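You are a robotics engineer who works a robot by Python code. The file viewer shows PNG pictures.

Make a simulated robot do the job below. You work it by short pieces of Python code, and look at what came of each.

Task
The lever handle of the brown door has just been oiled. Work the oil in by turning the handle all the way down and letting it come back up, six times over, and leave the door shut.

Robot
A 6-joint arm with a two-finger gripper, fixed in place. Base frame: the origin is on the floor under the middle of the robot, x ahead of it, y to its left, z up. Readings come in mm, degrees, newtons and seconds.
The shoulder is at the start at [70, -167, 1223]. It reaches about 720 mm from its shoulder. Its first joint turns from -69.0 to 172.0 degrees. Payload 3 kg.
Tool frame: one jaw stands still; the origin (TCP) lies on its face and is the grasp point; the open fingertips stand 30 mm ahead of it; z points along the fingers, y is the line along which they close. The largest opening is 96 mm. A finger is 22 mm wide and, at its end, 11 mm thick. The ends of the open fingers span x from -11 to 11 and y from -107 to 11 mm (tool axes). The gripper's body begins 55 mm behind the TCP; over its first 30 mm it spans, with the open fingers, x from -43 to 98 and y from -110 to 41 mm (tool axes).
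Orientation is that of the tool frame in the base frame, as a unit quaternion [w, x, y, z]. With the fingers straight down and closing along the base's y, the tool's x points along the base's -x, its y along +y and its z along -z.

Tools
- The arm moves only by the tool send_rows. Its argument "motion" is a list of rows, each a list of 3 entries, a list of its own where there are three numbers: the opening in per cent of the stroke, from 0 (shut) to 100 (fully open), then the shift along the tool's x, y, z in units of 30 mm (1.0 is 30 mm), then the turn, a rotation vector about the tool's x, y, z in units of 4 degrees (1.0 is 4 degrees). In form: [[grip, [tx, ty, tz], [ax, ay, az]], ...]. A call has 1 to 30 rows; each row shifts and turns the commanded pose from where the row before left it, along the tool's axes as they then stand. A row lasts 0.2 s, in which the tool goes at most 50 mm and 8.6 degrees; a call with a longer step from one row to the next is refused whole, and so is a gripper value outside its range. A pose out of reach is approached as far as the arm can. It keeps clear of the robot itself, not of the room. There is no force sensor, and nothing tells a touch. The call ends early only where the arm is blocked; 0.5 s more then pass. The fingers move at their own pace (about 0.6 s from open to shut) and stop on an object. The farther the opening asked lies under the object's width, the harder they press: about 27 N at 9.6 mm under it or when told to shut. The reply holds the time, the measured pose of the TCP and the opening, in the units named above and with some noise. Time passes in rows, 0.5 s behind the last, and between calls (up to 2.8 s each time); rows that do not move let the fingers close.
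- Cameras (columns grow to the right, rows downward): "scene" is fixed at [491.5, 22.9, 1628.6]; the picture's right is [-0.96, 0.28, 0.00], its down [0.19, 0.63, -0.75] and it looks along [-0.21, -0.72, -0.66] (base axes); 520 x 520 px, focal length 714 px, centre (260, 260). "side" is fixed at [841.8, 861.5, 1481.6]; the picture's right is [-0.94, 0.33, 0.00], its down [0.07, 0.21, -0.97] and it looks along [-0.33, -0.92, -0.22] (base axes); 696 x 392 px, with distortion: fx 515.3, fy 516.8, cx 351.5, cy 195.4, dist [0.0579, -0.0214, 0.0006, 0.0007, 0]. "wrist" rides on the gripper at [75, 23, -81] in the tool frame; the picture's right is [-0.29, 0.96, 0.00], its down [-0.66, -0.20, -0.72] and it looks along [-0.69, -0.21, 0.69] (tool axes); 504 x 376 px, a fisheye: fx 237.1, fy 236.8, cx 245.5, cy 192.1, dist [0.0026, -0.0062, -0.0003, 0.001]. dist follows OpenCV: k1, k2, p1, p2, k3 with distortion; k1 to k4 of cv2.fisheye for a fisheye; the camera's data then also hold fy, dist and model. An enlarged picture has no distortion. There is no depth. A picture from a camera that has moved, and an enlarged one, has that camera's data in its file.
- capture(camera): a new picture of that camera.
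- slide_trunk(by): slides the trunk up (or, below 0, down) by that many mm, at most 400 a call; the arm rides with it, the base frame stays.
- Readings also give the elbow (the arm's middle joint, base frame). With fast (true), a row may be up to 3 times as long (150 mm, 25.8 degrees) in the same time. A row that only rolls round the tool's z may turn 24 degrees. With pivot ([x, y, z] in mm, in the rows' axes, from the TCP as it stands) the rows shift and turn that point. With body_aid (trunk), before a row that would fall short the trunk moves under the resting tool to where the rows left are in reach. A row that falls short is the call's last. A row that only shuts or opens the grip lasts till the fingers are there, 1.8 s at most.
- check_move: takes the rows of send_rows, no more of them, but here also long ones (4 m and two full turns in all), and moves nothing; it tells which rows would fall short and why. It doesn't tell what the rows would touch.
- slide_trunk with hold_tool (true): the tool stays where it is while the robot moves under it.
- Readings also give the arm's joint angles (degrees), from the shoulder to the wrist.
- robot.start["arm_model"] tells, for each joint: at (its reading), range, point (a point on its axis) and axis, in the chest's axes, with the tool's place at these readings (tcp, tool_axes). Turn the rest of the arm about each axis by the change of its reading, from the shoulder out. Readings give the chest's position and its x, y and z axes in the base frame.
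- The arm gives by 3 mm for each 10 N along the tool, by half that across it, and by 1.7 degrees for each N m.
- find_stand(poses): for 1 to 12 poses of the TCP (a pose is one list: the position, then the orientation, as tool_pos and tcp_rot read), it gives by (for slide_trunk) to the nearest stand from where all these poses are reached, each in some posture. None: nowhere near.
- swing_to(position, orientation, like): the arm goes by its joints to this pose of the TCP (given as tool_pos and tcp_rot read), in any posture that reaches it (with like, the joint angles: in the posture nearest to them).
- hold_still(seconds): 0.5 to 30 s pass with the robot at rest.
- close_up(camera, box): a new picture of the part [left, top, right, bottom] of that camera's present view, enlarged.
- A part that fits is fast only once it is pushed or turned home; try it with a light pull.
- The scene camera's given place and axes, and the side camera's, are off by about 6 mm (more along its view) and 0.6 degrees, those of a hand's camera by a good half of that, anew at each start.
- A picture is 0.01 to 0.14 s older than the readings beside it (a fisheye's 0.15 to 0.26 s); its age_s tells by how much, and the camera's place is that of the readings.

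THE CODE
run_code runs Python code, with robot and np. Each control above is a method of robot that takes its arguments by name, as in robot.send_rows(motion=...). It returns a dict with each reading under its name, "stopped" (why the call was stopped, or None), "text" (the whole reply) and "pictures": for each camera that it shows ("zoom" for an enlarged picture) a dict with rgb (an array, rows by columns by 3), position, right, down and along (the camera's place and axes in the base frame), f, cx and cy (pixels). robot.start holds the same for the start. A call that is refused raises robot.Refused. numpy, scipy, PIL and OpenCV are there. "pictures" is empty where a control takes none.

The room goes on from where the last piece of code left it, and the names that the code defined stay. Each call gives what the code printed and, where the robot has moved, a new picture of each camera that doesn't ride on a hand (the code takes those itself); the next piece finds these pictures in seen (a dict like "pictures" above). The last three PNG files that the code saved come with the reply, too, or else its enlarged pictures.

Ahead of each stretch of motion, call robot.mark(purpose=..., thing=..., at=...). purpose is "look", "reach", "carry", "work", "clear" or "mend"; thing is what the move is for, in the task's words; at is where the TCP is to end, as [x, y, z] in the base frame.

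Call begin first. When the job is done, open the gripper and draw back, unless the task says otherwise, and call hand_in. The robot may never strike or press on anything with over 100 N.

Request:
begin()

```text
The code runs in /workdir/runs/start0.
time_s: 0.0
tool_pos: [300.5, -421.8, 1238.3]
tcp_rot: [0.001, 0.0, 1.0, 0.001]
gripper_width: 95.7
joint angles: [27.7, 113.0, 0.0, 106.7, 119.6, -110.2, 16.4]
elbow: [47.7, -408.2, 1326.4]
trunk travel left (down, up): [-800.0, 140.0]
chest position: [0.2, -2.7, 1223.4]
chest axes: [[1.0, -0.0002, 0.0001], [0.0002, 1.0, 0.0028], [-0.0001, -0.0028, 1.0]]
at 0 s; pictures: scene, side
```

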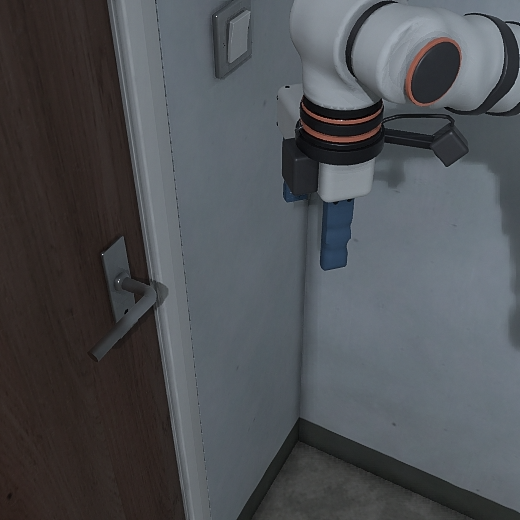

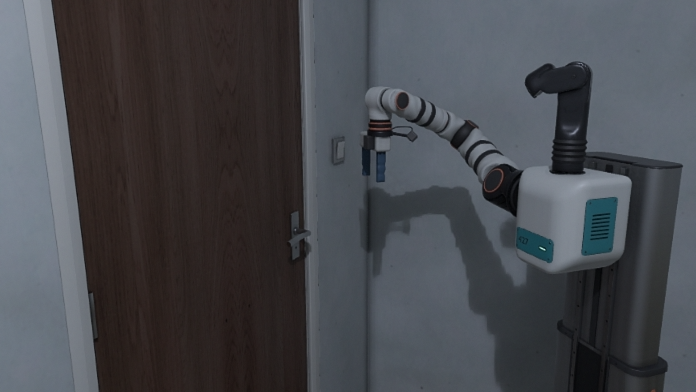

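```python
import numpy as np
from PIL import Image
print(robot.start.keys())
for k,v in robot.start.items():
    if k!='pictures': print(k, v)
for k,v in robot.start['pictures'].items():
    print(k,{a:b for a,b in v.items() if a!='rgb'})
z1=robot.close_up(camera='scene',box=[70,220,220,370])
z2=robot.close_up(camera='side',box=[265,200,335,270])
w=robot.capture(camera='wrist')
def save(p,n,g=1.0):
    a=p['rgb'].astype(float)/255
    Image.fromarray((255*a**g).astype(np.uint8)).save(n)
for n,z in (('z1',z1),('z2',z2),('w',w)):
    for k,p in z['pictures'].items():
        print(n,k,{a:b for a,b in p.items() if a!='rgb'},p['rgb'].shape)
        save(p,n+'.png',0.7)
```

```text
dict_keys(['stopped', 'text', 'time_s', 'tool_pos', 'tcp_rot', 'gripper_width', 'joint angles', 'elbow', 'trunk travel left (down, up)', 'chest position', 'chest axes', 'pictures', 'arm_model'])
stopped None
text time_s: 0.0
tool_pos: [300.5, -421.8, 1238.3]
tcp_rot: [0.001, 0.0, 1.0, 0.001]
gripper_width: 95.7
joint angles: [27.7, 113.0, 0.0, 106.7, 119.6, -110.2, 16.4]
elbow: [47.7, -408.2, 1326.4]
trunk travel left (down, up): [-800.0, 140.0]
chest position: [0.2, -2.7, 1223.4]
chest axes: [[1.0, -0.0002, 0.0001], [0.0002, 1.0, 0.0028], [-0.0001, -0.0028, 1.0]]
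time_s 0.0
tool_pos [300.5, -421.8, 1238.3]
tcp_rot [0.001, 0.0, 1.0, 0.001]
gripper_width 95.7
joint angles [27.7, 113.0, 0.0, 106.7, 119.6, -110.2, 16.4]
elbow [47.7, -408.2, 1326.4]
trunk travel left (down, up) [-800.0, 140.0]
chest position [0.2, -2.7, 1223.4]
chest axes [[1.0, -0.0002, 0.0001], [0.0002, 1.0, 0.0028], [-0.0001, -0.0028, 1.0]]
arm_model {'at': [27.68, 113.03, 0.0, 106.71, 119.63, -110.22, 16.36], 'range': [[-66.0, 170.0], [-23.0, 147.0], [0.0, 0.0], [2.0, 144.0], [-164.0, 164.0], [-115.0, 115.0], [-172.0, 172.0]], 'point': [[70.1, -99.2, 0.3], [70.1, -163.5, 0.4], [55.8, -235.9, 27.9], [46.8, -404.8, 104.8], [124.4, -406.9, 146.6], [300.5, -414.3, 208.0], [300.5, -414.5, 153.0]], 'axis': [[0.0, -1.0, 0.0028], [-0.8856, -0.0013, -0.4644], [0.0, 0.0, 0.0], [-0.4274, 0.3935, 0.814], [0.9005, 0.2656, 0.3444], [0.2814, -0.9596, 0.0042], [0.0, -0.0044, -1.0]], 'slides': [False, False, False, False, False, False, False], 'tcp': [300.5, -415.1, 18.0], 'tool_axes': [[-1.0, 0.0003, 0.0], [0.0003, 1.0, -0.0044], [0.0, -0.0044, -1.0]]}
scene {'position': array([ 491.5,   22.9, 1628.6]), 'right': array([-0.9593,  0.2823,  0.    ]), 'down': array([ 0.1852,  0.6294, -0.7547]), 'along': array([-0.213 , -0.724 , -0.6561]), 'f': 714.3, 'cx': 260.0, 'cy': 260.0, 'age_s': 0.038}
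wrist {'position': array([ 224.4, -398.7, 1320.3]), 'right': array([0.2934, 0.956 , 0.0012]), 'down': array([ 0.6607, -0.2036,  0.7225]), 'along': array([ 0.6909, -0.2113, -0.6913]), 'f': 237.1, 'cx': 245.5, 'cy': 192.1, 'fy': 236.8, 'dist': array([ 0.0026, -0.0062, -0.0003,  0.001 ]), 'model': 'fisheye', 'age_s': 0.177}
side {'position': array([ 841.8,  861.5, 1481.6]), 'right': array([-0.9427,  0.3336,  0.    ]), 'down': array([ 0.0744,  0.2103, -0.9748]), 'along': array([-0.3252, -0.919 , -0.2231]), 'f': 515.3, 'cx': 351.5, 'cy': 195.4, 'fy': 516.8, 'dist': array([ 0.0579, -0.0214,  0.0006,  0.0007,  0.    ]), 'model': 'radial', 'age_s': 0.031}
z1 zoom {'position': array([ 491.5,   22.9, 1628.6]), 'right': array([-0.9593,  0.2823,  0.    ]), 'down': array([ 0.1852,  0.6294, -0.7547]), 'along': array([-0.213 , -0.724 , -0.6561]), 'f': 2476.4, 'cx': 658.7, 'cy': 138.7, 'age_s': 0.038} (520, 520, 3)
z2 zoom {'position': array([ 841.8,  861.5, 1481.6]), 'right': array([-0.9427,  0.3336,  0.    ]), 'down': array([ 0.0744,  0.2103, -0.9748]), 'along': array([-0.3252, -0.919 , -0.2231]), 'f': 2879.3, 'cx': 635.3, 'cy': -25.6, 'age_s': 0.031} (390, 696, 3)
w wrist {'position': array([ 224.4, -398.7, 1320.3]), 'right': array([0.2934, 0.956 , 0.0012]), 'down': array([ 0.6607, -0.2036,  0.7225]), 'along': array([ 0.6909, -0.2113, -0.6913]), 'f': 237.1, 'cx': 245.5, 'cy': 192.1, 'fy': 236.8, 'dist': array([ 0.0026, -0.0062, -0.0003,  0.001 ]), 'model': 'fisheye', 'age_s': 0.177} (376, 504, 3)
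at 0 s; pictures: z1.png, z2.png, w.png
```

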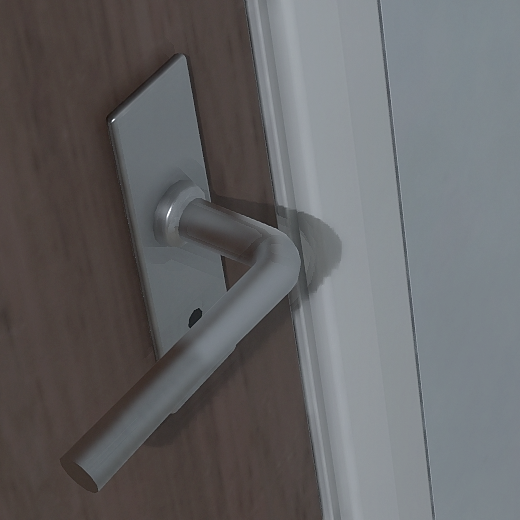

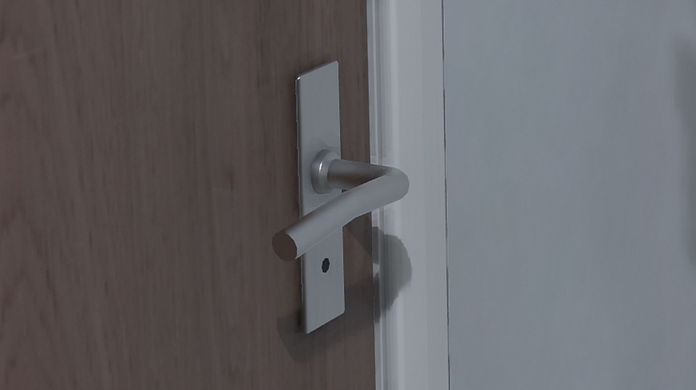

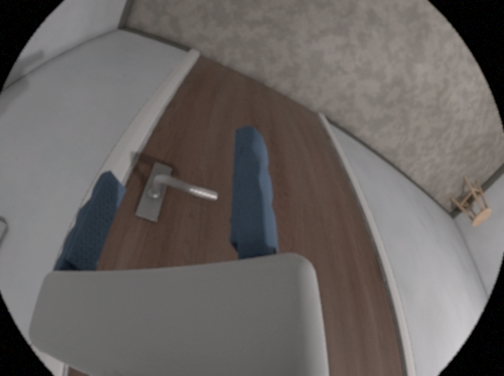

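```python
z3=robot.close_up(camera='wrist',box=[125,140,235,235])
p3=z3['pictures']['zoom']; print({a:b for a,b in p3.items() if a!='rgb'},p3['rgb'].shape)
save(p3,'z3.png',0.8)
p1=z1['pictures']['zoom'];p2=z2['pictures']['zoom']
def up(p,n,box,s=3,g=0.7):
    a=(255*(p['rgb'].astype(float)/255)**g).astype(np.uint8)
    im=Image.fromarray(a).crop(box); im=im.resize((im.width*s,im.height*s),Image.BICUBIC); im.save(n)
up(p1,'z1u.png',(40,40,340,500),2)
up(p2,'z2u.png',(250,50,430,350),3)
```

```text
{'position': array([ 224.4, -398.7, 1320.3]), 'right': array([0.2934, 0.956 , 0.0012]), 'down': array([ 0.6607, -0.2036,  0.7225]), 'along': array([ 0.6909, -0.2113, -0.6913]), 'f': 963.9, 'cx': 546.4, 'cy': 273.1, 'age_s': 0.177} (504, 504, 3)
at 0 s; pictures: z3.png, z1u.png, z2u.png
```

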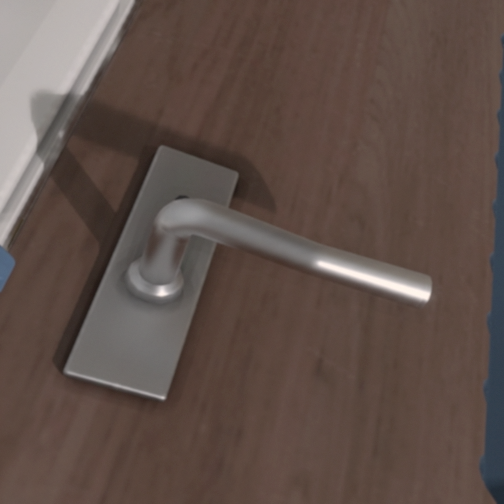

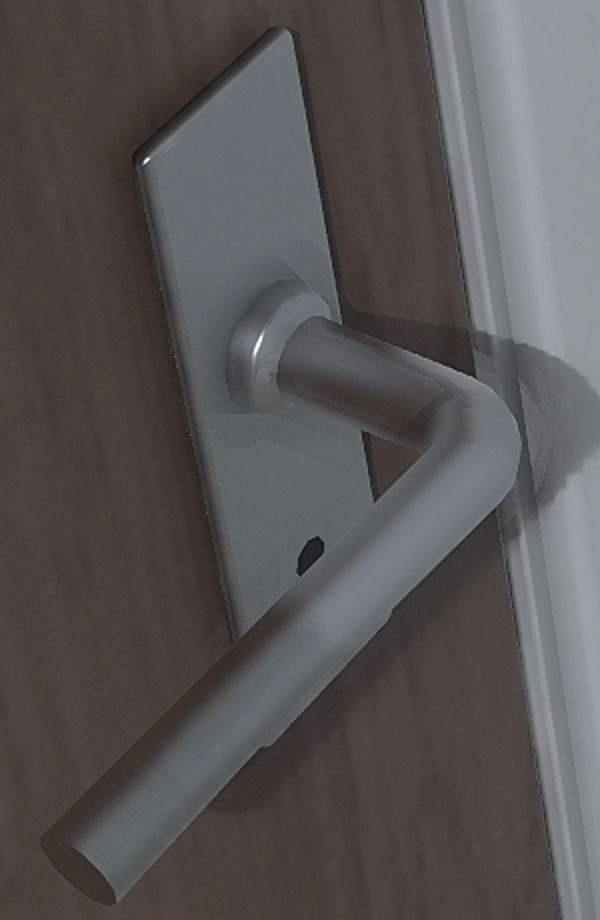

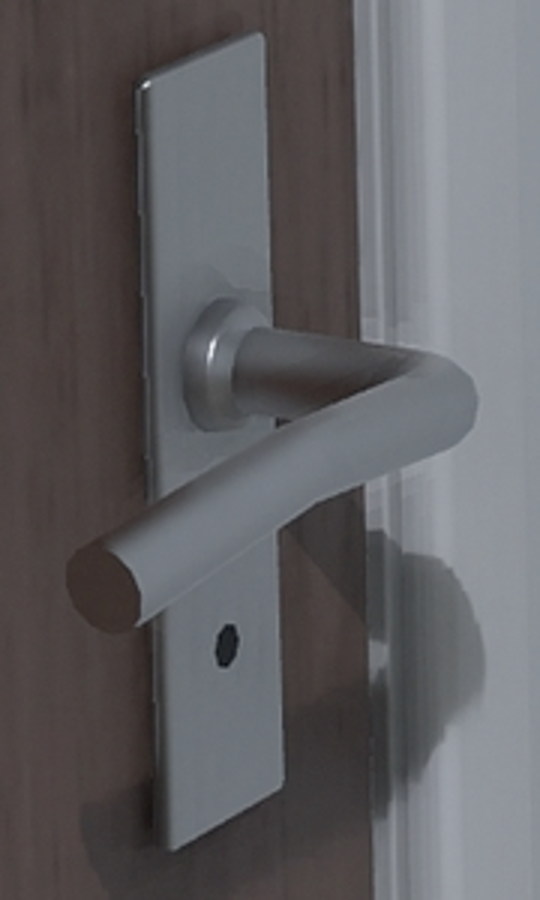

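```python
def ray(p,u,v):
    d=p['along']+p['right']*(u-p['cx'])/p['f']+p['down']*(v-p['cy'])/p['f']
    return np.array(p['position'],float),d/np.linalg.norm(d)
def proj(p,X):
    d=np.array(X)-p['position']; z=d@p['along']
    return np.array([p['cx']+p['f']*(d@p['right'])/z,p['cy']+p['f']*(d@p['down'])/z])
def tri(obs):
    A=np.zeros((3,3));b=np.zeros(3);rs=[]
    for p,uv in obs:
        o,d=ray(p,*uv);M=np.eye(3)-np.outer(d,d);A+=M;b+=M@o;rs.append((o,d))
    X=np.linalg.solve(A,b)
    return X,[round(float(np.linalg.norm(np.cross(X-o,d))),1) for o,d in rs]
pts={'tn':[(111.5,121.5),(299,78.3),(165,399)],'tf':[(183.5,54),(337.3,61),(66,372)],
'bn':[(174,414),(307.3,333.3),(238,173)],'bf':[(236,346),(344.7,311.7),(161,146)],
'tip':[(79.5,475.5),(284.7,245.3),(430,289)],'neck':[(192.5,220),(333,174),(156,276)],'key':[(195.5,317.5),(325.7,265.3),(183,200)],
'bend':[(277,258),(393,182),(178,215)]}
np.set_printoptions(precision=1,suppress=True)
for k,v in pts.items():
    o=list(zip((p1,p2,p3),v))
    print(k,tri(o),tri([o[0],o[2]]),tri(o[1:]))
```

```text
tn (array([ 497.1, -655.5, 1070.5]), [7.6, 5.7, 2.7]) (array([ 489.6, -645.4, 1079.8]), [1.0, 1.0]) (array([ 502.3, -657.8, 1068.9]), [0.2, 0.2])
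tf (array([ 468.2, -684.2, 1071. ]), [7.8, 5.9, 2.7]) (array([ 460.9, -672.1, 1081.4]), [0.4, 0.4]) (array([ 473.4, -686.8, 1069.1]), [0.1, 0.1])
bn (array([ 495.7, -656.4,  920.7]), [8.7, 6.0, 3.4]) (array([ 487.9, -645.1,  935.2]), [2.5, 2.5]) (array([ 501.2, -658.5,  918.8]), [0.1, 0.1])
bf (array([ 467.1, -685.4,  920.9]), [8.8, 5.9, 3.6]) (array([ 459.6, -671.9,  937.1]), [2.3, 2.3]) (array([ 472.4, -687.7,  918.7]), [0.2, 0.2])
tip (array([ 529.1, -552.2, 1008.2]), [7.7, 6.6, 2.3]) (array([ 521.1, -545.4, 1017.2]), [0.5, 0.5]) (array([ 534.6, -552.5, 1006.4]), [1.8, 1.8])
neck (array([ 476.5, -664.9, 1011.1]), [9.0, 6.3, 4.1]) (array([ 468.6, -652.3, 1024.5]), [2.7, 2.7]) (array([ 482.4, -668.1, 1009.1]), [0.9, 0.9])
key (array([ 480.7, -670.9,  954.7]), [8.3, 6.1, 2.9]) (array([ 473.1, -659. ,  968.3]), [1.7, 1.7]) (array([ 486. , -673. ,  952.7]), [0.4, 0.4])
bend (array([ 449. , -636.3, 1010.4]), [7.8, 6.1, 2.1]) (array([ 442.5, -626.4, 1021. ]), [1.7, 1.7]) (array([ 454. , -638.9, 1008.5]), [0.9, 0.9])
at 0 s; pictures: none, as the robot has not moved
```

```python
from scipy.spatial.transform import Rotation as Rot
from scipy.optimize import least_squares
def adj(p,d):
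    q=dict(p);R=Rot.from_rotvec(np.radians(d[3:])).as_matrix()
    q['position']=p['position']+d[:3]
    for k in('right','down','along'):q[k]=R@p[k]
    return q
names=list(pts)
X0=np.array([tri(list(zip((p1,p2,p3),pts[k])))[0] for k in names])
def res(x):
    r=[];X=x[18:].reshape(-1,3)
    for i,(p,sp,sa) in enumerate(((p1,4,.4),(p2,4,.4),(p3,2,.22))):
        d=x[6*i:6*i+6];q=adj(p,d)
        r+=list(d[:3]/sp)+list(d[3:]/sa)
        for j,k in enumerate(names):
            r+=list((proj(q,X[j])-pts[k][i])/(1.5 if k not in('neck','bend','tip') else 4))
    return np.array(r)
s=least_squares(res,np.r_[np.zeros(18),X0.ravel()])
print(s.x[:18].reshape(3,6),s.cost)
P=dict(zip(names,s.x[18:].reshape(-1,3)))
for k in P:print(k,P[k])
e=(P['tn']-P['tf']+P['bn']-P['bf']);e[2]=0;e/=np.linalg.norm(e);print(np.degrees(np.arctan2(e[1],e[0])))
n=np.array([e[1],-e[0],0]) # into the door
c=(P['tn']+P['tf']+P['bn']+P['bf'])/4
for k in P:print(k,np.array([(P[k]-c)@e,(P[k]-c)[2],(P[k]-c)@n]))
am=robot.start['arm_model']
chest=np.array(robot.start['chest position']);CA=np.array(robot.start['chest axes']).T
def fk(q):
    T=np.eye(4)
    for i in range(7):
        a=np.array(am['axis'][i],float)
        if np.linalg.norm(a)<.5: continue
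        a/=np.linalg.norm(a);R=Rot.from_rotvec(a*np.radians(q[i]-am['at'][i])).as_matrix();pt=np.array(am['point'][i])
        M=np.eye(4);M[:3,:3]=R;M[:3,3]=pt-R@pt;T=T@M
    R=T[:3,:3]@np.array(am['tool_axes']).T;p=T[:3,:3]@np.array(am['tcp'])+T[:3,3]
    return chest+CA@p,CA@R
print(fk(am['at']))
idx=[0,1,3,4,5,6];lo=np.array([am['range'][i][0] for i in idx]);hi=np.array([am['range'][i][1] for i in idx])
def ik(p,R,q0,dz=0):
    def f(x):
        q=np.zeros(7);q[idx]=x;pp,RR=fk(q)
        return np.r_[pp+[0,0,dz]-p,200*Rot.from_matrix(RR.T@R).as_rotvec()]
    s=least_squares(f,np.clip(np.array(q0)[idx],lo+.1,hi-.1),bounds=(lo,hi))
    q=np.zeros(7);q[idx]=s.x;return q,np.linalg.norm(s.fun)
zu=np.array([0,0,1.])
Rg=np.c_[e,zu,n]
piv=c+zu*15-n*52
rng=np.random.default_rng(0)
for sgn in (1,-1):
    R=Rg@np.diag([sgn,sgn,1]);g=piv+e*85+zu*10*sgn
    sol=[]
    for t in range(25):
        q0=np.zeros(7);q0[idx]=rng.uniform(lo,hi)
        q,er=ik(g,R,q0)
        if er<1 and not any(np.abs(q-a).max()<2 for a in sol):sol.append(q)
    print(sgn,g);[print(q) for q in sol]
```

```text
[[ 2.5 -0.  -0.7 -0.1 -0.4  0.3]
 [-0.8  0.  -0.2 -0.1  0.1 -0.1]
 [-0.4 -0.   0.2  0.1  0.  -0.1]] 4.103773174538709
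tn [ 499.2 -655.5 1070.9]
tf [ 470.2 -684.2 1071.4]
bn [ 497.9 -656.   921.3]
bf [ 469.3 -685.   921.6]
tip [ 531.  -552.  1008.9]
neck [ 478.4 -664.5 1011.6]
key [ 482.9 -670.7  955.2]
bend [ 451.1 -636.3 1010.4]
45.118673128484886
tn [21.  74.6  0.3]
tf [-19.8  75.1   0. ]
bn [ 19.8 -74.9  -0.3]
bf [-21.  -74.7  -0. ]
tip [116.8  12.6 -50.1]
neck [-0.  15.3 -8.1]
key [ -1.3 -41.   -0.5]
bend [  0.7  14.1 -47.3]
(array([ 300.6, -417.9, 1240.3]), array([[-1.,  0.,  0.],
       [ 0.,  1., -0.],
       [-0., -0., -1.]]))
1 [ 507.3 -573.3 1021.3]
[  6.4  57.1   0.   81.7 149.   38.   -3. ]
[   8.6   44.9    0.    61.2  -68.8  -27.2 -153.1]
-1 [ 507.3 -573.3 1001.3]
[  9.6  43.6   0.   56.5 -77.9 -26.1  35.4]
at 0 s; pictures: none, as the robot has not moved
```

```python
def pose(th,r=85,h=10,d=0,piv_=None):
    pv=piv if piv_ is None else piv_
    R=Rg@Rot.from_euler('z',-th,degrees=True).as_matrix()
    return pv+R@np.array([r,h,d]),R
for dz in (0,-50,-100,-200):
  for q0 in ([6.4,57.1,0,81.7,149,38,-3],[8.6,44.9,0,61.2,-68.8,-27.2,-153.1]):
    print('dz',dz)
    q=q0
    for th,d in ((0,-90),(0,0),(15,0),(30,0),(45,0),(55,0)):
        q,er=ik(*pose(th,d=d),q,dz);print('  ',th,d,q,round(er,1))
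def quat(R):
    x,y,z,w=Rot.from_matrix(R).as_quat();return [float(w),float(x),float(y),float(z)]
print(robot.find_stand(poses=[list(map(float,pose(t,d=d)[0]))+quat(pose(t,d=d)[1]) for t,d in((0,-90),(0,0),(25,0),(50,0))])['text'])
```

```text
dz 0
   0 -90 [-19.6  74.5   0.  108.4 152.3  64.   15.4] 0.0
   0 0 [  6.4  57.1   0.   81.7 149.   38.   -3. ] 0.0
   15 0 [  7.2  53.3   0.   78.6 143.1  35.7 -15.6] 0.0
   30 0 [  7.5  50.5   0.   75.1 136.8  33.5 -26.3] 0.0
   45 0 [  7.5  48.6   0.   71.5 130.3  31.4 -35.6] 0.0
   55 0 [  7.3  47.9   0.   69.1 125.9  30.1 -41.2] 0.0
dz 0
   0 -90 [ -17.6   52.1    0.    91.1  -54.   -48.1 -157. ] 0.0
   0 0 [   8.6   44.9    0.    61.2  -68.8  -27.2 -153.1] 0.0
   15 0 [   9.7   43.5    0.    56.   -79.   -26.  -158.5] 0.0
   30 0 [  10.5   43.1    0.    50.7  -89.5  -25.3 -162.6] 0.0
   45 0 [  11.    43.4    0.    45.5  -99.6  -25.2 -166.3] 0.0
   55 0 [  11.2   44.     0.    42.3 -105.9  -25.4 -169.1] 0.0
dz -50
   0 -90 [-25.6  94.6   0.  112.  164.   72.1  27.1] 5.0
   0 0 [  5.6  65.9   0.   87.  160.4  42.3  -6.5] 0.0
   15 0 [  5.7  62.1   0.   84.9 155.6  40.5 -20.1] 0.0
   30 0 [  5.   59.5   0.   82.6 150.6  38.5 -32. ] 0.0
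   45 0 [  3.8  58.    0.   80.1 145.9  36.5 -42.6] 0.0
   55 0 [  2.8  57.6   0.   78.5 142.8  35.3 -49.1] 0.0
dz -50
   0 -90 [ -29.8   73.9    0.   101.1  -37.8  -60.6 -149.6] 0.0
   0 0 [   7.3   48.8    0.    71.7  -49.4  -31.5 -170.7] 0.0
   15 0 [   7.3   47.6    0.    65.4  -62.9  -28.1 -172. ] 5.6
   30 0 [   7.4   47.5    0.    59.3  -76.5  -25.6 -172. ] 9.6
   45 0 [   7.2   48.5    0.    53.7  -89.4  -24.1 -172. ] 12.6
   55 0 [   7.1   49.5    0.    50.2  -97.8  -23.5 -172. ] 14.7
dz -100
   0 -90 [-18.1  92.8   0.  113.1 164.   74.1  20.3] 26.6
   0 0 [  6.6  71.4   0.   90.1 164.   45.3  -6.5] 10.6
   15 0 [  5.8  69.8   0.   88.9 164.   44.1 -21.9] 3.4
   30 0 [  4.1  68.6   0.   87.5 161.9  42.6 -34.7] 0.0
   45 0 [  1.7  67.8   0.   85.9 157.9  41.1 -45.2] 0.0
   55 0 [ -0.2  67.9   0.   84.8 155.4  40.1 -51.6] 0.0
dz -100
   0 -90 [ -23.6   76.     0.   105.1  -30.4  -65.3 -158.2] 16.7
   0 0 [   3.9   56.7    0.    78.8  -40.5  -34.3 -172. ] 11.1
   15 0 [   3.6   54.9    0.    71.9  -55.7  -29.2 -172. ] 19.7
   30 0 [   3.9   54.4    0.    65.2  -70.   -25.5 -172. ] 24.4
   45 0 [   3.5   55.4    0.    59.7  -82.8  -23.1 -172. ] 27.3
   55 0 [   2.9   56.7    0.    56.5  -90.7  -21.9 -172. ] 29.0
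dz -200
   0 -90 [  3.2  83.7   0.  113.9 164.   75.4  -1.6] 60.8
   0 0 [ 18.5  71.2   0.   91.3 164.   48.8 -15.5] 41.8
   15 0 [ 13.8  73.2   0.   91.6 164.   47.9 -25.8] 35.2
   30 0 [  8.   76.5   0.   91.7 164.   46.9 -34.2] 29.0
   45 0 [  0.9  81.6   0.   91.4 164.   46.1 -40.6] 23.2
   55 0 [ -4.8  86.    0.   91.  164.   46.  -43.3] 19.6
dz -200
   0 -90 [  -9.    82.8    0.   110.8  -13.7  -72.2 -172. ] 34.6
   0 0 [ -17.6   96.9    0.    89.7  -10.   -47.2 -155.7] 0.0
   15 0 [ -22.5   97.8    0.    88.6  -13.5  -47.8 -164.1] 0.0
   30 0 [ -27.5   98.4    0.    86.6  -17.6  -48.1 -172. ] 2.1
   45 0 [ -36.7  102.     0.    81.3  -23.5  -48.8 -172. ] 13.6
   55 0 [ -41.7  103.1    0.    76.7  -28.8  -48.3 -172. ] 22.2
by: -400.0
at 0 s; pictures: scene, side
```

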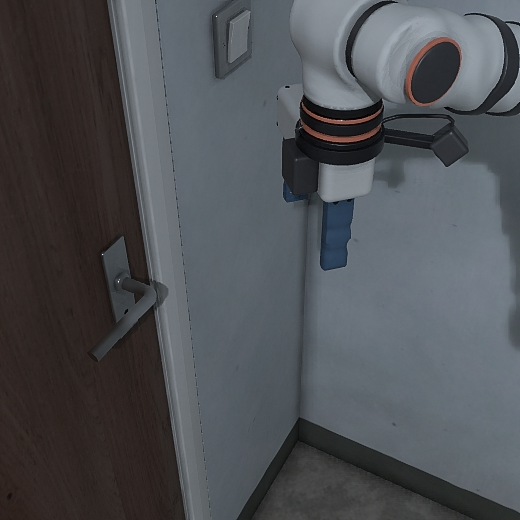

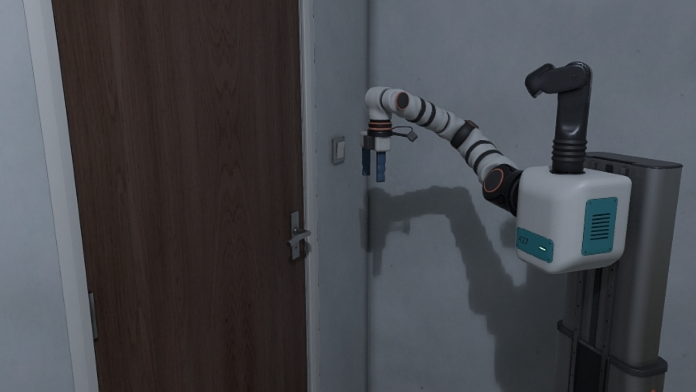

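```python
def P7(p,R): return list(map(float,p))+quat(R)
for t,d in((0,-120),(0,-90),(0,-70),(0,-50),(0,0),(25,0),(40,0),(50,0)):
    print(t,d,robot.find_stand(poses=[P7(*pose(t,d=d))])['text'])
F=np.diag([-1,-1,1])
for t,d in((0,-120),(0,-90),(0,-70),(0,-50),(0,0),(25,0),(40,0),(50,0)):
    p,R=pose(t,d=d,h=-10)
    print('flip',t,d,robot.find_stand(poses=[P7(p,R@F)])['text'])
def Rq(q): return Rot.from_quat([q[1],q[2],q[3],q[0]]).as_matrix()
def rows_between(p0,R0,poses,grips):
    rows=[]
    for (p,R),g in zip(poses,grips):
        rows.append([float(g),list(map(float,R0.T@(p-p0)/30)),list(map(float,np.degrees(Rot.from_matrix(R0.T@R).as_rotvec())/4))])
        p0,R0=p,R
    return rows
ps=np.array(robot.start['tool_pos']);Rs=Rq(robot.start['tcp_rot'])
print(robot.check_move(motion=rows_between(ps,Rs,[pose(0,d=-90),pose(0),pose(45)],[100]*3))['text'])
```

```text
0 -120 by: 0.0
0 -90 by: 0.0
0 -70 by: 0.0
0 -50 by: 0.0
0 0 by: -100.0
25 0 by: -100.0
40 0 by: -200.0
50 0 by: -200.0
flip 0 -120 by: 0.0
flip 0 -90 by: 0.0
flip 0 -70 by: 0.0
flip 0 -50 by: 0.0
flip 0 0 by: -100.0
flip 25 0 by: -200.0
flip 40 0 by: -200.0
flip 50 0 by: -200.0
would fall short: row 1, 2, 3 (row 1: joint 5 at its end (1 is at the shoulder); short by 267.0 mm and 145.0 degrees; another posture of the arm reaches the last pose; with body_aid the robot looks for a place from which the rows are in reach)
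at 0 s; pictures: scene, side
```

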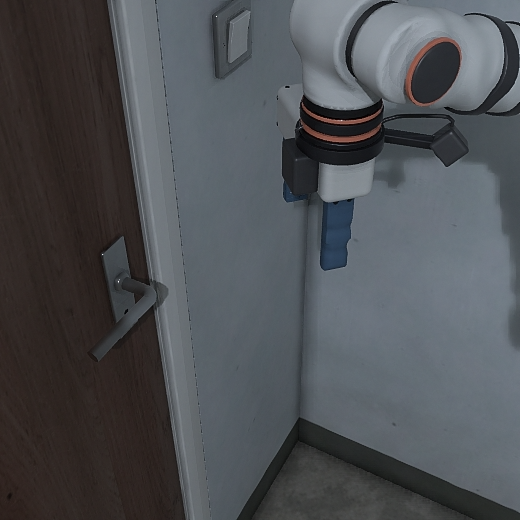

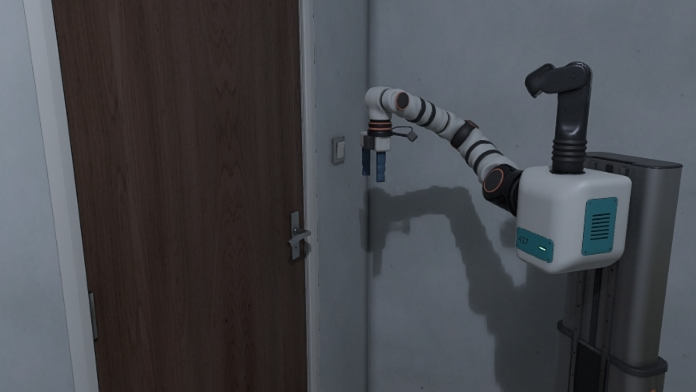

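```python
def fkall(q):
    T=np.eye(4);out=[]
    for i in range(7):
        a=np.array(am['axis'][i],float);pt=np.array(am['point'][i])
        out.append(chest+CA@(T[:3,:3]@pt+T[:3,3]))
        if np.linalg.norm(a)<.5: continue
        a/=np.linalg.norm(a);R=Rot.from_rotvec(a*np.radians(q[i]-am['at'][i])).as_matrix()
        M=np.eye(4);M[:3,:3]=R;M[:3,3]=pt-R@pt;T=T@M
    return out
hand=np.array([[0,0,30],[0,-107,30],[98,41,-55],[-43,41,-55],[98,-110,-55],[-43,-110,-55],[100,30,-81]])
def D(X): X=np.array(X)-c;return np.array([X@e,X[2],X@n])
qs=np.array(am['at'])
for name,(p,R),q0 in (('A',pose(0,r=85,h=35,d=-90),[6.4,57.1,0,81.7,149,38,-3]),('B',pose(0,h=35,d=-90),[8.6,44.9,0,61.2,-68.8,-27.2,-153.1])):
    q,er=ik(p,R,q0);print(name,q,er)
    for s_ in np.linspace(0,1,11):
        qq=qs+(q-qs)*s_;pp,RR=fk(qq);H=pp+hand@RR.T;J=fkall(qq)
        print(' ',round(s_,1),pp,'door',D(pp),'max n',round(max(D(h)[2] for h in H)),'elbow',J[3],'wrist',J[5],'z',RR[:,2]*10)
```

```text
A [-23.   85.5   0.  110.8 159.1  68.5  21.4] 1.9705969382742875e-13
  0.0 [ 300.6 -417.9 1240.3] door [  49.3  244.  -308. ] max n -200 elbow [  46.9 -407.8 1327.1] wrist [ 300.6 -417.6 1430.3] z [  0.  -0. -10.]
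  0.1 [ 358.5 -381.3 1210.4] door [ 116.   214.1 -292.9] max n -184 elbow [  60.7 -412.5 1317.9] wrist [ 323.8 -418.5 1393.5] z [ 1.8  2.  -9.6]
  0.2 [ 409.  -345.8 1192.1] door [ 176.9  195.8 -282.1] max n -174 elbow [  72.6 -416.5 1307. ] wrist [ 342.1 -418.1 1354.5] z [ 3.5  3.8 -8.6]
  0.3 [ 452.9 -318.9 1183.4] door [ 226.8  187.1 -270. ] max n -168 elbow [  82.6 -420.  1294.7] wrist [ 355.3 -416.4 1314. ] z [ 5.1  5.1 -6.9]
  0.4 [ 490.2 -306.7 1180.2] door [ 261.8  184.  -252.2] max n -162 elbow [  90.4 -423.  1281.1] wrist [ 363.2 -413.6 1272.7] z [ 6.7  5.6 -4.9]
  0.5 [ 519.9 -312.4 1177.1] door [ 278.8  180.8 -227.1] max n -155 elbow [  96.  -425.3 1266.7] wrist [ 366.  -409.7 1231.4] z [ 8.1  5.1 -2.9]
  0.6 [ 539.4 -335.9 1168.4] door [ 275.8  172.1 -196.7] max n -148 elbow [  99.1 -427.  1251.8] wrist [ 363.7 -404.7 1190.6] z [ 9.2  3.6 -1.2]
  0.7 [ 544.9 -374.1 1150.4] door [ 252.7  154.1 -165.9] max n -126 elbow [  99.8 -428.2 1236.7] wrist [ 356.5 -398.7 1151.2] z [ 9.9  1.3 -0. ]
  0.8 [ 532.2 -420.9 1122. ] door [ 210.6  125.7 -141.8] max n -106 elbow [  98.  -428.7 1221.8] wrist [ 344.7 -391.8 1113.6] z [ 9.9 -1.5  0.4]
  0.9 [ 498.6 -468.7 1085.6] door [ 153.    89.3 -131.9] max n -98 elbow [  93.9 -428.6 1207.4] wrist [ 328.6 -384.1 1078.5] z [ 8.9 -4.5  0.4]
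  1.0 [ 443.5 -509.7 1046.3] door [  85.   50. -142.] max n -112 elbow [  87.5 -427.9 1193.7] wrist [ 308.9 -375.7 1046.3] z [ 7.1 -7.1  0. ]
B [ -20.8   59.     0.    96.1  -46.9  -52.5 -157.6] 1.0324447043334507e-12
  0.0 [ 300.6 -417.9 1240.3] door [  49.3  244.  -308. ] max n -200 elbow [  46.9 -407.8 1327.1] wrist [ 300.6 -417.6 1430.3] z [  0.  -0. -10.]
  0.1 [ 338.2 -457.9 1218. ] door [  47.4  221.7 -253.2] max n -148 elbow [  64.8 -416.4 1307.3] wrist [ 321.1 -429.4 1405. ] z [ 0.9 -1.5 -9.8]
  0.2 [ 369.8 -495.7 1197.8] door [  43.   201.5 -204.1] max n -98 elbow [  79.3 -422.8 1284.7] wrist [ 338.1 -437.6 1375.9] z [ 1.7 -3.1 -9.4]
  0.3 [ 395.2 -529.1 1180. ] door [  37.3  183.7 -162.5] max n -55 elbow [  89.9 -426.9 1259.9] wrist [ 351.1 -442.1 1343.1] z [ 2.3 -4.6 -8.6]
  0.4 [ 414.7 -556.  1164.4] door [  32.   168.1 -129.8] max n -30 elbow [  96.5 -428.6 1233.7] wrist [ 359.8 -442.9 1306.9] z [ 2.9 -6.  -7.5]
  0.5 [ 429.  -574.4 1150.3] door [  29.   154.  -106.7] max n -21 elbow [  98.8 -428.1 1206.7] wrist [ 364.  -439.9 1267.8] z [ 3.4 -7.1 -6.2]
  0.6 [ 438.8 -582.9 1136.5] door [ 29.9 140.2 -93.7] max n -27 elbow [  96.6 -425.2 1179.8] wrist [ 363.5 -433.2 1226.1] z [ 4.  -7.9 -4.7]
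  0.7 [ 445.1 -580.5 1121.1] door [ 36.  124.8 -91. ] max n -42 elbow [  90.2 -420.  1153.6] wrist [ 358.  -423.2 1182.5] z [ 4.6 -8.3 -3.2]
  0.8 [ 448.2 -567.  1102.3] door [ 47.8 106.  -98.3] max n -63 elbow [  79.7 -412.5 1129. ] wrist [ 347.2 -410.  1137.5] z [ 5.3 -8.3 -1.9]
  0.9 [ 448.  -543.  1077.9] door [  64.6   81.6 -115.4] max n -86 elbow [  65.4 -402.9 1106.6] wrist [ 330.9 -394.  1091.8] z [ 6.2 -7.8 -0.7]
  1.0 [ 443.5 -509.7 1046.3] door [  85.   50. -142.] max n -112 elbow [  47.8 -391.1 1087.1] wrist [ 308.9 -375.7 1046.3] z [ 7.1 -7.1  0. ]
at 0 s; pictures: none, as the robot has not moved
```

```python
p,R=pose(0,r=85,h=22,d=-80)
q,er=ik(p,R,[6.4,57.1,0,81.7,149,38,-3]);print(p,q,er)
robot.mark(purpose='reach',thing='lever handle of the brown door',at=[float(x) for x in p])
r=robot.swing_to(position=[float(x) for x in p],orientation=quat(R),like=[float(x) for x in q])
print(r['text'])
w=robot.capture(camera='wrist');pw=w['pictures']['wrist'];save(pw,'w.png',0.8)
print({a:b for a,b in pw.items() if a!='rgb'})
```

```text
[ 450.6 -516.8 1033.3] [-18.1  76.6   0.  107.2 154.9  62.9  15.1] 3.7090258524222046e-13
time_s: 4.4
tool_pos: [450.0, -516.2, 1032.7]
tcp_rot: [0.653, 0.654, 0.271, 0.27]
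gripper_width: 95.7
joint angles: [-18.1, 76.5, 0.0, 107.9, 155.1, 63.6, 14.6]
elbow: [80.0, -424.5, 1156.1]
trunk travel left (down, up): [-800.0, 140.0]
chest position: [0.0, -3.1, 1224.6]
chest axes: [[1.0, 0.0, -0.0002], [0.0, 1.0, 0.0027], [0.0002, -0.0027, 1.0]]
{'position': array([ 446.2, -405.8, 1056.2]), 'right': array([-0.2, -0.2,  1. ]), 'down': array([-1. ,  0. , -0.2]), 'along': array([ 0. , -1. , -0.2]), 'f': 237.1, 'cx': 245.5, 'cy': 192.1, 'fy': 236.8, 'dist': array([ 0., -0., -0.,  0.]), 'model': 'fisheye', 'age_s': 0.165}
at 4 s; pictures: scene, side, w.png
```

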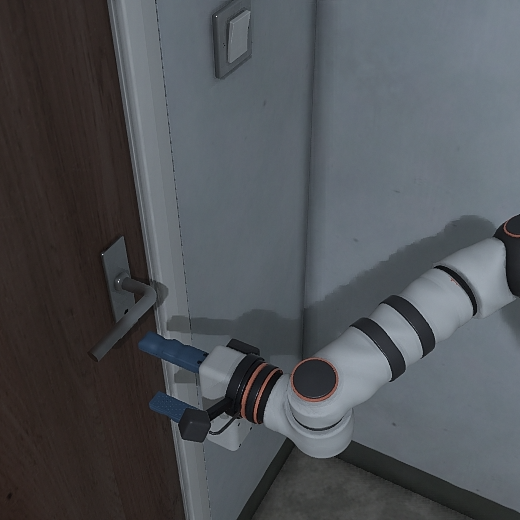

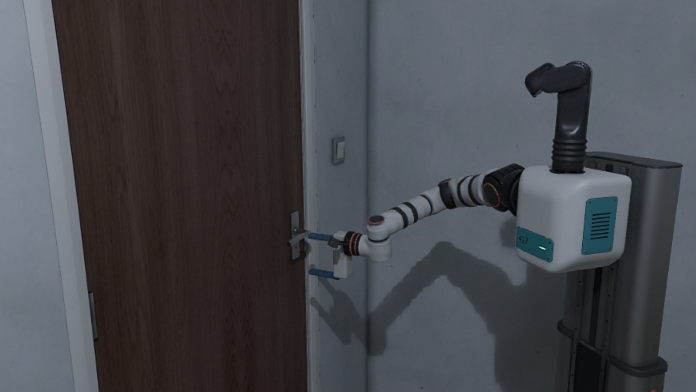

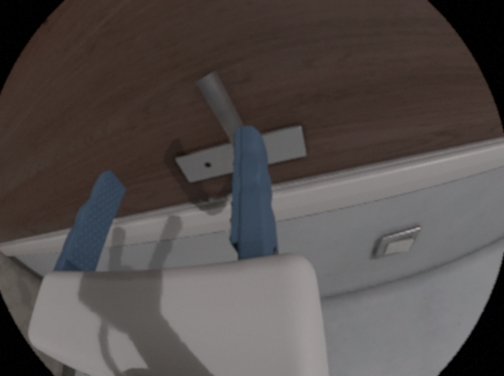

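```python
p4=robot.close_up(camera='wrist',box=[160,55,320,215])['pictures']['zoom']
p5=robot.close_up(camera='scene',box=[70,230,270,430])['pictures']['zoom']
p6=robot.close_up(camera='side',box=[270,205,380,290])['pictures']['zoom']
up(p4,'a.png',(0,0,504,504),2);up(p5,'b.png',(0,0,520,520),2);up(p6,'c.png',(0,0,p6['rgb'].shape[1],p6['rgb'].shape[0]),2)
for k in P: print(k,proj(p4,P[k])*2)
pc=np.array(r['tool_pos']);Rc=Rq(r['tcp_rot'])
for t in ([0,0,30],[0,11,30],[11,5,30],[-11,5,30],[0,-96,30],[0,-107,30]):
    X=pc+Rc@t;print(t,proj(p4,X)*2,proj(adj(p5,s.x[0:6]),X)*2,proj(adj(p6,s.x[6:12]),X)*2)
```

```text
tn [832.  532.3]
tf [860.4 694.7]
bn [139.3 717.5]
bf [227.9 844.1]
tip [277.6 218. ]
neck [565.3 713.6]
key [323.1 754.1]
bend [560.4 845.9]
[0, 0, 30] [540.8 635.8] [388.4 581.3] [559.  282.9]
[0, 11, 30] [641.8 610.1] [382.6 546.4] [558.4 249.6]
[11, 5, 30] [556.3 535.5] [355.3 599. ] [541.2 277.1]
[-11, 5, 30] [613.  703.3] [415.7 532.5] [576.  258.6]
[0, -96, 30] [-210.6  827. ] [435.7 861.1] [564.7 568.7]
[0, -107, 30] [-284.2  845.7] [440.7 890.6] [565.3 600.9]
at 4 s; pictures: a.png, b.png, c.png
```

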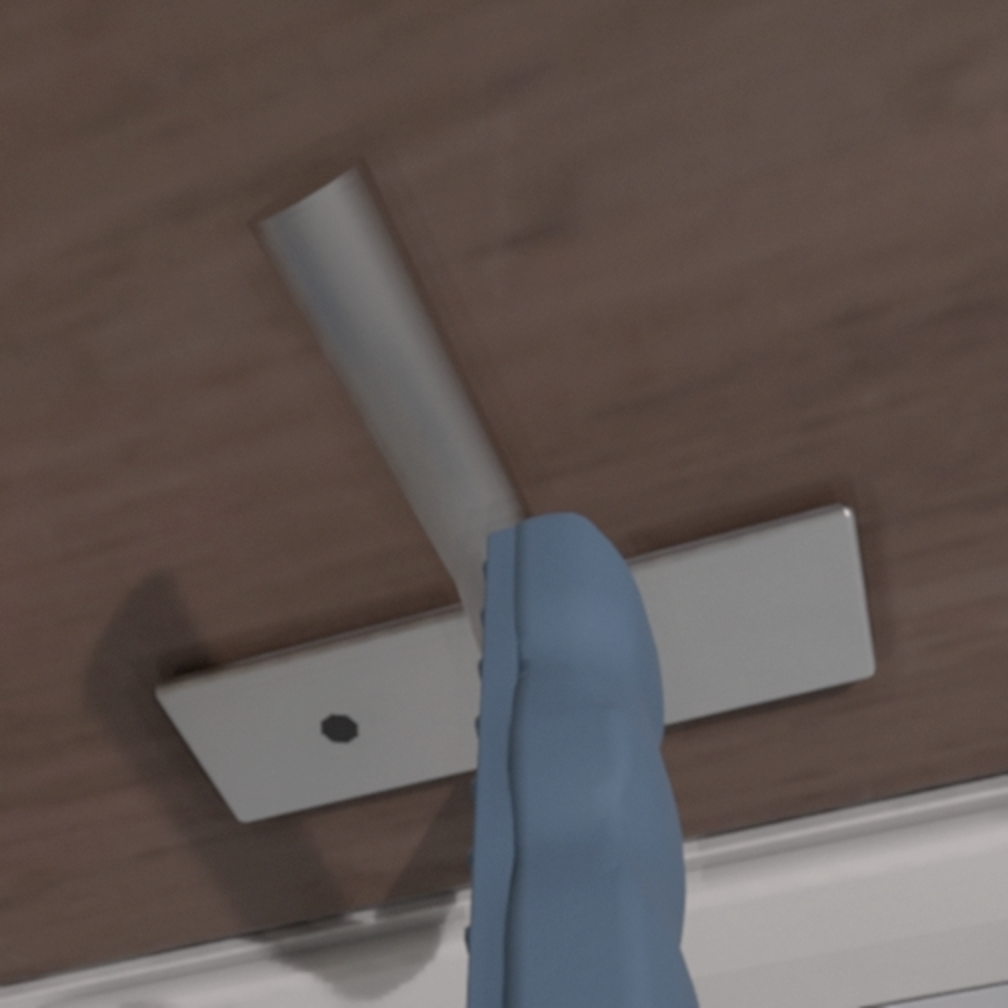

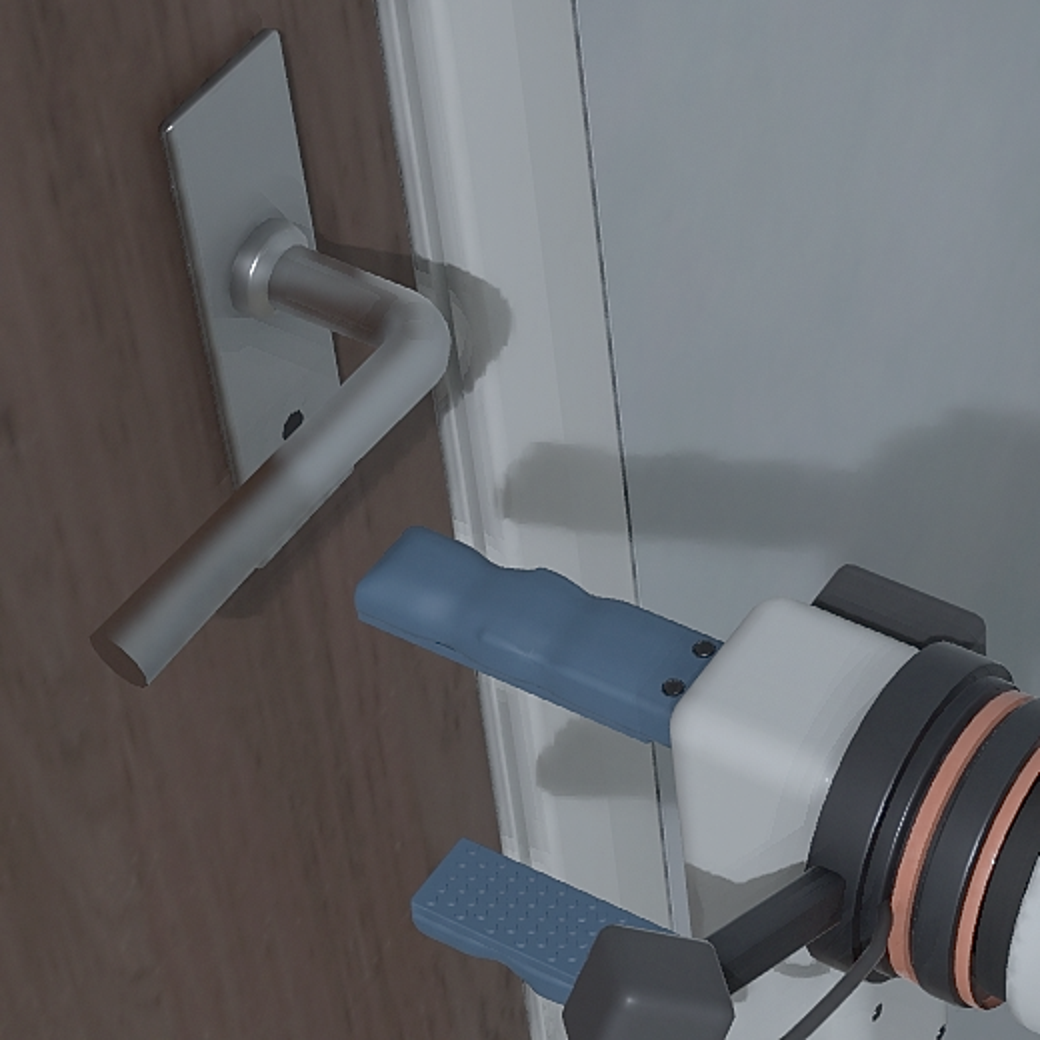

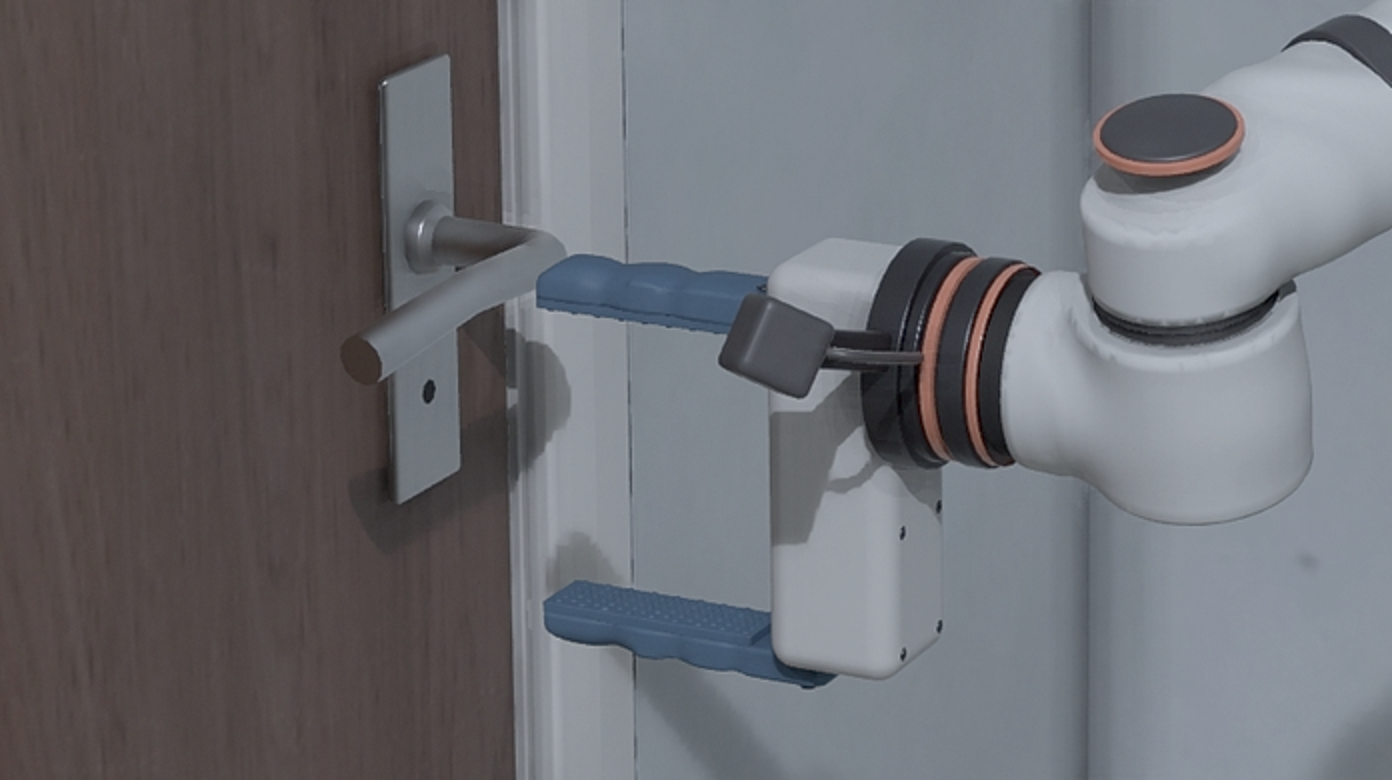

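```python
obs4={'tn':(850,510),'tf':(874,673),'bn':(157,690),'bf':(243,823),'tip':(306,191),'key':(339,728)}
def adjw(p,d,Rt):
    return adj(p,np.r_[Rt@d[:3],Rt@d[3:]])
fing=[((1,0),[(p4,'w',(488,536)),(p5,0,(358,620)),(p6,1,(537,307))]),
      ((1,-95.7),[(p5,0,(412,901)),(p6,1,(545,602))]),
      ((-1,-95.7),[(p5,0,(464,839)),(p6,1,(578,580))])]
def cams(x):
    return adj(p1,x[0:6]),adj(p2,x[6:12]),adj(adjw(p3,x[12:18],Rs),x[18:24]),adjw(p4,x[12:18],Rc)
def res2(x):
    X=x[26:].reshape(-1,3);r=[]
    for i,(sp,sa) in enumerate(((4,.4),(4,.4),(2,.22),(.7,.1))):
        r+=list(x[6*i:6*i+3]/sp)+list(x[6*i+3:6*i+6]/sa)
    hw,zt=x[24:26];r+=[(hw-10.5)/1,(zt-30)/.7]
    C=cams(x)
    for j,k in enumerate(names):
        sg=1.5 if k not in('neck','bend','tip') else 4
        if k=='bend':sg=10
        for i in range(3): r+=list((proj(C[i],X[j])-pts[k][i])/sg)
        if k in obs4: r+=list((proj(C[3],X[j])-np.array(obs4[k])/2)/sg)
    for (sx,y),ob in fing:
        Xf=pc+Rc@np.array([sx*hw,y,zt])
        for p_,i,uv in ob:
            q_=C[3] if i=='w' else adj(p_,x[6*i:6*i+6])
            r+=list((proj(q_,Xf)-np.array(uv)/2)/(3 if i=='w' else 1.2))
    return np.array(r)
s2=least_squares(res2,np.r_[np.zeros(24),10.5,30,X0.ravel()])
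np.set_printoptions(precision=2)
print(s2.x[:24].reshape(4,6),s2.x[24:26],s2.cost)
P=dict(zip(names,s2.x[26:].reshape(-1,3)))
e=(P['tn']-P['tf']+P['bn']-P['bf']);e[2]=0;e/=np.linalg.norm(e);print(np.degrees(np.arctan2(e[1],e[0])))
n=np.array([e[1],-e[0],0]);c=(P['tn']+P['tf']+P['bn']+P['bf'])/4;print('c',c)
for k in P:print(k,P[k],D(P[k]))
C=cams(s2.x)
# door direction from the floor line and the door's foot in the first wrist picture
import cv2
def fray(p,u,v):
    K=np.array([[p['f'],0,p['cx']],[0,p['fy'],p['cy']],[0,0,1]])
    xy=cv2.fisheye.undistortPoints(np.array([[[u,v]]],float),K,np.array(p['dist']))[0,0]
    d=p['along']+xy[0]*p['right']+xy[1]*p['down'];return p['position'],d/np.linalg.norm(d)
w0=adjw(robot.start['pictures']['wrist'],s2.x[12:18],Rs)
fl=[]
for uv in ((201,55),(318,113)):
    o,d=fray(w0,*uv);X=o+d*(8-o[2])/d[2];fl.append(X);print(X,D(X))
print(np.degrees(np.arctan2(*(fl[1]-fl[0])[1::-1])))
# lever silhouettes
sil=[(1,np.array([(100,540),(200,484),(290,424),(370,389),(140,625),(230,560),(320,500),(430,455)])/3+[250,50]),
(0,np.array([(42,838),(160,715),(290,590),(420,455),(120,903),(240,770),(370,625),(490,510)])/2+[40,40]),
(2,np.array([(428,276),(320,243),(225,206),(425,304),(310,273),(210,238)])),
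(3,np.array([(250,225),(350,398),(455,580),(362,158),(445,337),(528,515)])/2)]
def W(a): return c+e*a[0]+zu*a[1]+n*a[2]
def res3(x):
    nodes=[W([0,x[0],x[1]]),W([x[7],x[2],x[3]]),W([117,x[4],x[5]])];r=[]
    for i,uvs in sil:
        for uv in uvs:
            o,d=ray(C[i],*uv);best=1e9
            for k in range(2):
                ts=np.linspace(0,1.0 if k==0 else 1.15,200)[:,None];L=nodes[k]+(nodes[k+1]-nodes[k])*ts
                best=min(best,np.linalg.norm(np.cross(L-o,d),axis=1).min())
            r.append(best-x[6])
    return np.array(r+[(x[7]-58)/10])
s3=least_squares(res3,[15,-50,15,-52,13,-50,9.5,58]);print(s3.x,s3.fun)
print('tcp in door frame',D(pc))
```

```text
[[ 0.89  0.6  -1.12 -0.26 -0.54  0.29]
 [-3.21 -4.39 -0.81 -0.24  0.12 -0.08]
 [ 0.38  2.3  -3.83 -0.03 -0.22 -0.12]
 [-0.05 -0.16  0.02 -0.   -0.01 -0.02]] [10.39 30.34] 15.478376305996337
45.22097510888713
c [ 484.22 -665.3  1004.18]
tn [ 498.88 -650.96 1077.69] [20.51 73.52  0.3 ]
tf [ 470.3  -679.61 1078.07] [-19.95  73.89   0.2 ]
bn [ 498.12 -650.86  930.49] [ 20.04 -73.69  -0.3 ]
bf [ 469.56 -679.78  930.46] [-20.6  -73.72  -0.2 ]
tip [ 530.23 -549.08 1015.7 ] [114.9   11.52 -49.2 ]
neck [ 478.45 -659.56 1019.35] [ 0.02 15.17 -8.13]
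key [ 483.19 -665.53  963.77] [ -0.89 -40.41  -0.56]
bend [ 451.39 -631.71 1018.  ] [  0.72  13.82 -46.97]
[ 443.52 -712.3     8.  ] [ -62.03 -996.18    4.22]
[ 992.65 -150.15    8.  ] [ 723.79 -996.18   -1.96]
45.6715568638796
[ 15.63 -53.4   19.06 -53.75  10.84 -48.51   7.44  56.03] [ 1.16 -0.19  0.04  0.47  0.09 -0.6  -0.58 -0.07  1.09  0.88 -0.54  0.61
  0.58  0.22 -0.55 -0.01  0.09  0.27  0.71 -1.81 -1.03 -0.36  0.38 -0.03
 -0.52  0.44 -0.08 -0.64 -0.2 ]
tcp in door frame [  81.74   28.52 -129.31]
at 4 s; pictures: none, as the robot has not moved
```

```python
p7=robot.close_up(camera='wrist',box=[60,150,160,250])['pictures']['zoom']
p8=robot.close_up(camera='side',box=[280,222,336,254])['pictures']['zoom']
up(p7,'a.png',(0,0,504,504),2)
for t in ([10.4,-95.7,30.3],[-10.4,-95.7,30.3]): print(proj(adjw(p7,s2.x[12:18],Rc),pc+Rc@t)*2)
print(proj(C[3],pc+Rc@[10.4,0,30.3])*2)
up(p8,'b.png',(0,0,p8['rgb'].shape[1],p8['rgb'].shape[0]),2,0.55)
print(s2.fun.round(1))
```

```text
[587.17 271.36]
[732.91 415.55]
[487.65 535.57]
[ 0.2  0.1 -0.3 -0.6 -1.4  0.7 -0.8 -1.1 -0.2 -0.6  0.3 -0.2  0.2  1.1
 -1.9 -0.1 -1.  -0.5 -0.1 -0.2  0.  -0.  -0.1 -0.2 -0.1  0.5  0.1 -0.5
  0.   0.7  0.  -0.4  0.2 -0.5 -0.1  0.3 -0.1  0.8 -0.4  0.1  0.6 -0.
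 -0.4 -0.3 -0.2 -0.3  0.5  0.  -0.3  0.7  0.2  0.1 -0.4 -0.4 -0.  -0.4
 -0.  -0.2  0.4  0.3  0.7  0.4 -1.1  0.7 -0.1 -0.5 -0.5 -0.6  0.2 -0.2
  0.4 -0.8 -0.   0.2 -0.2  0.3  0.1  0.8  0.1  0.8  0.1 -0.2  0.1  0.3
  0.1  0.1 -0.1 -0.1  0.9  0.7  0.8  1.5 -0.4 -0.  -0.  -1.6 -0.4 -0.4
 -0.3 -1.1]
at 4 s; pictures: a.png, b.png
```

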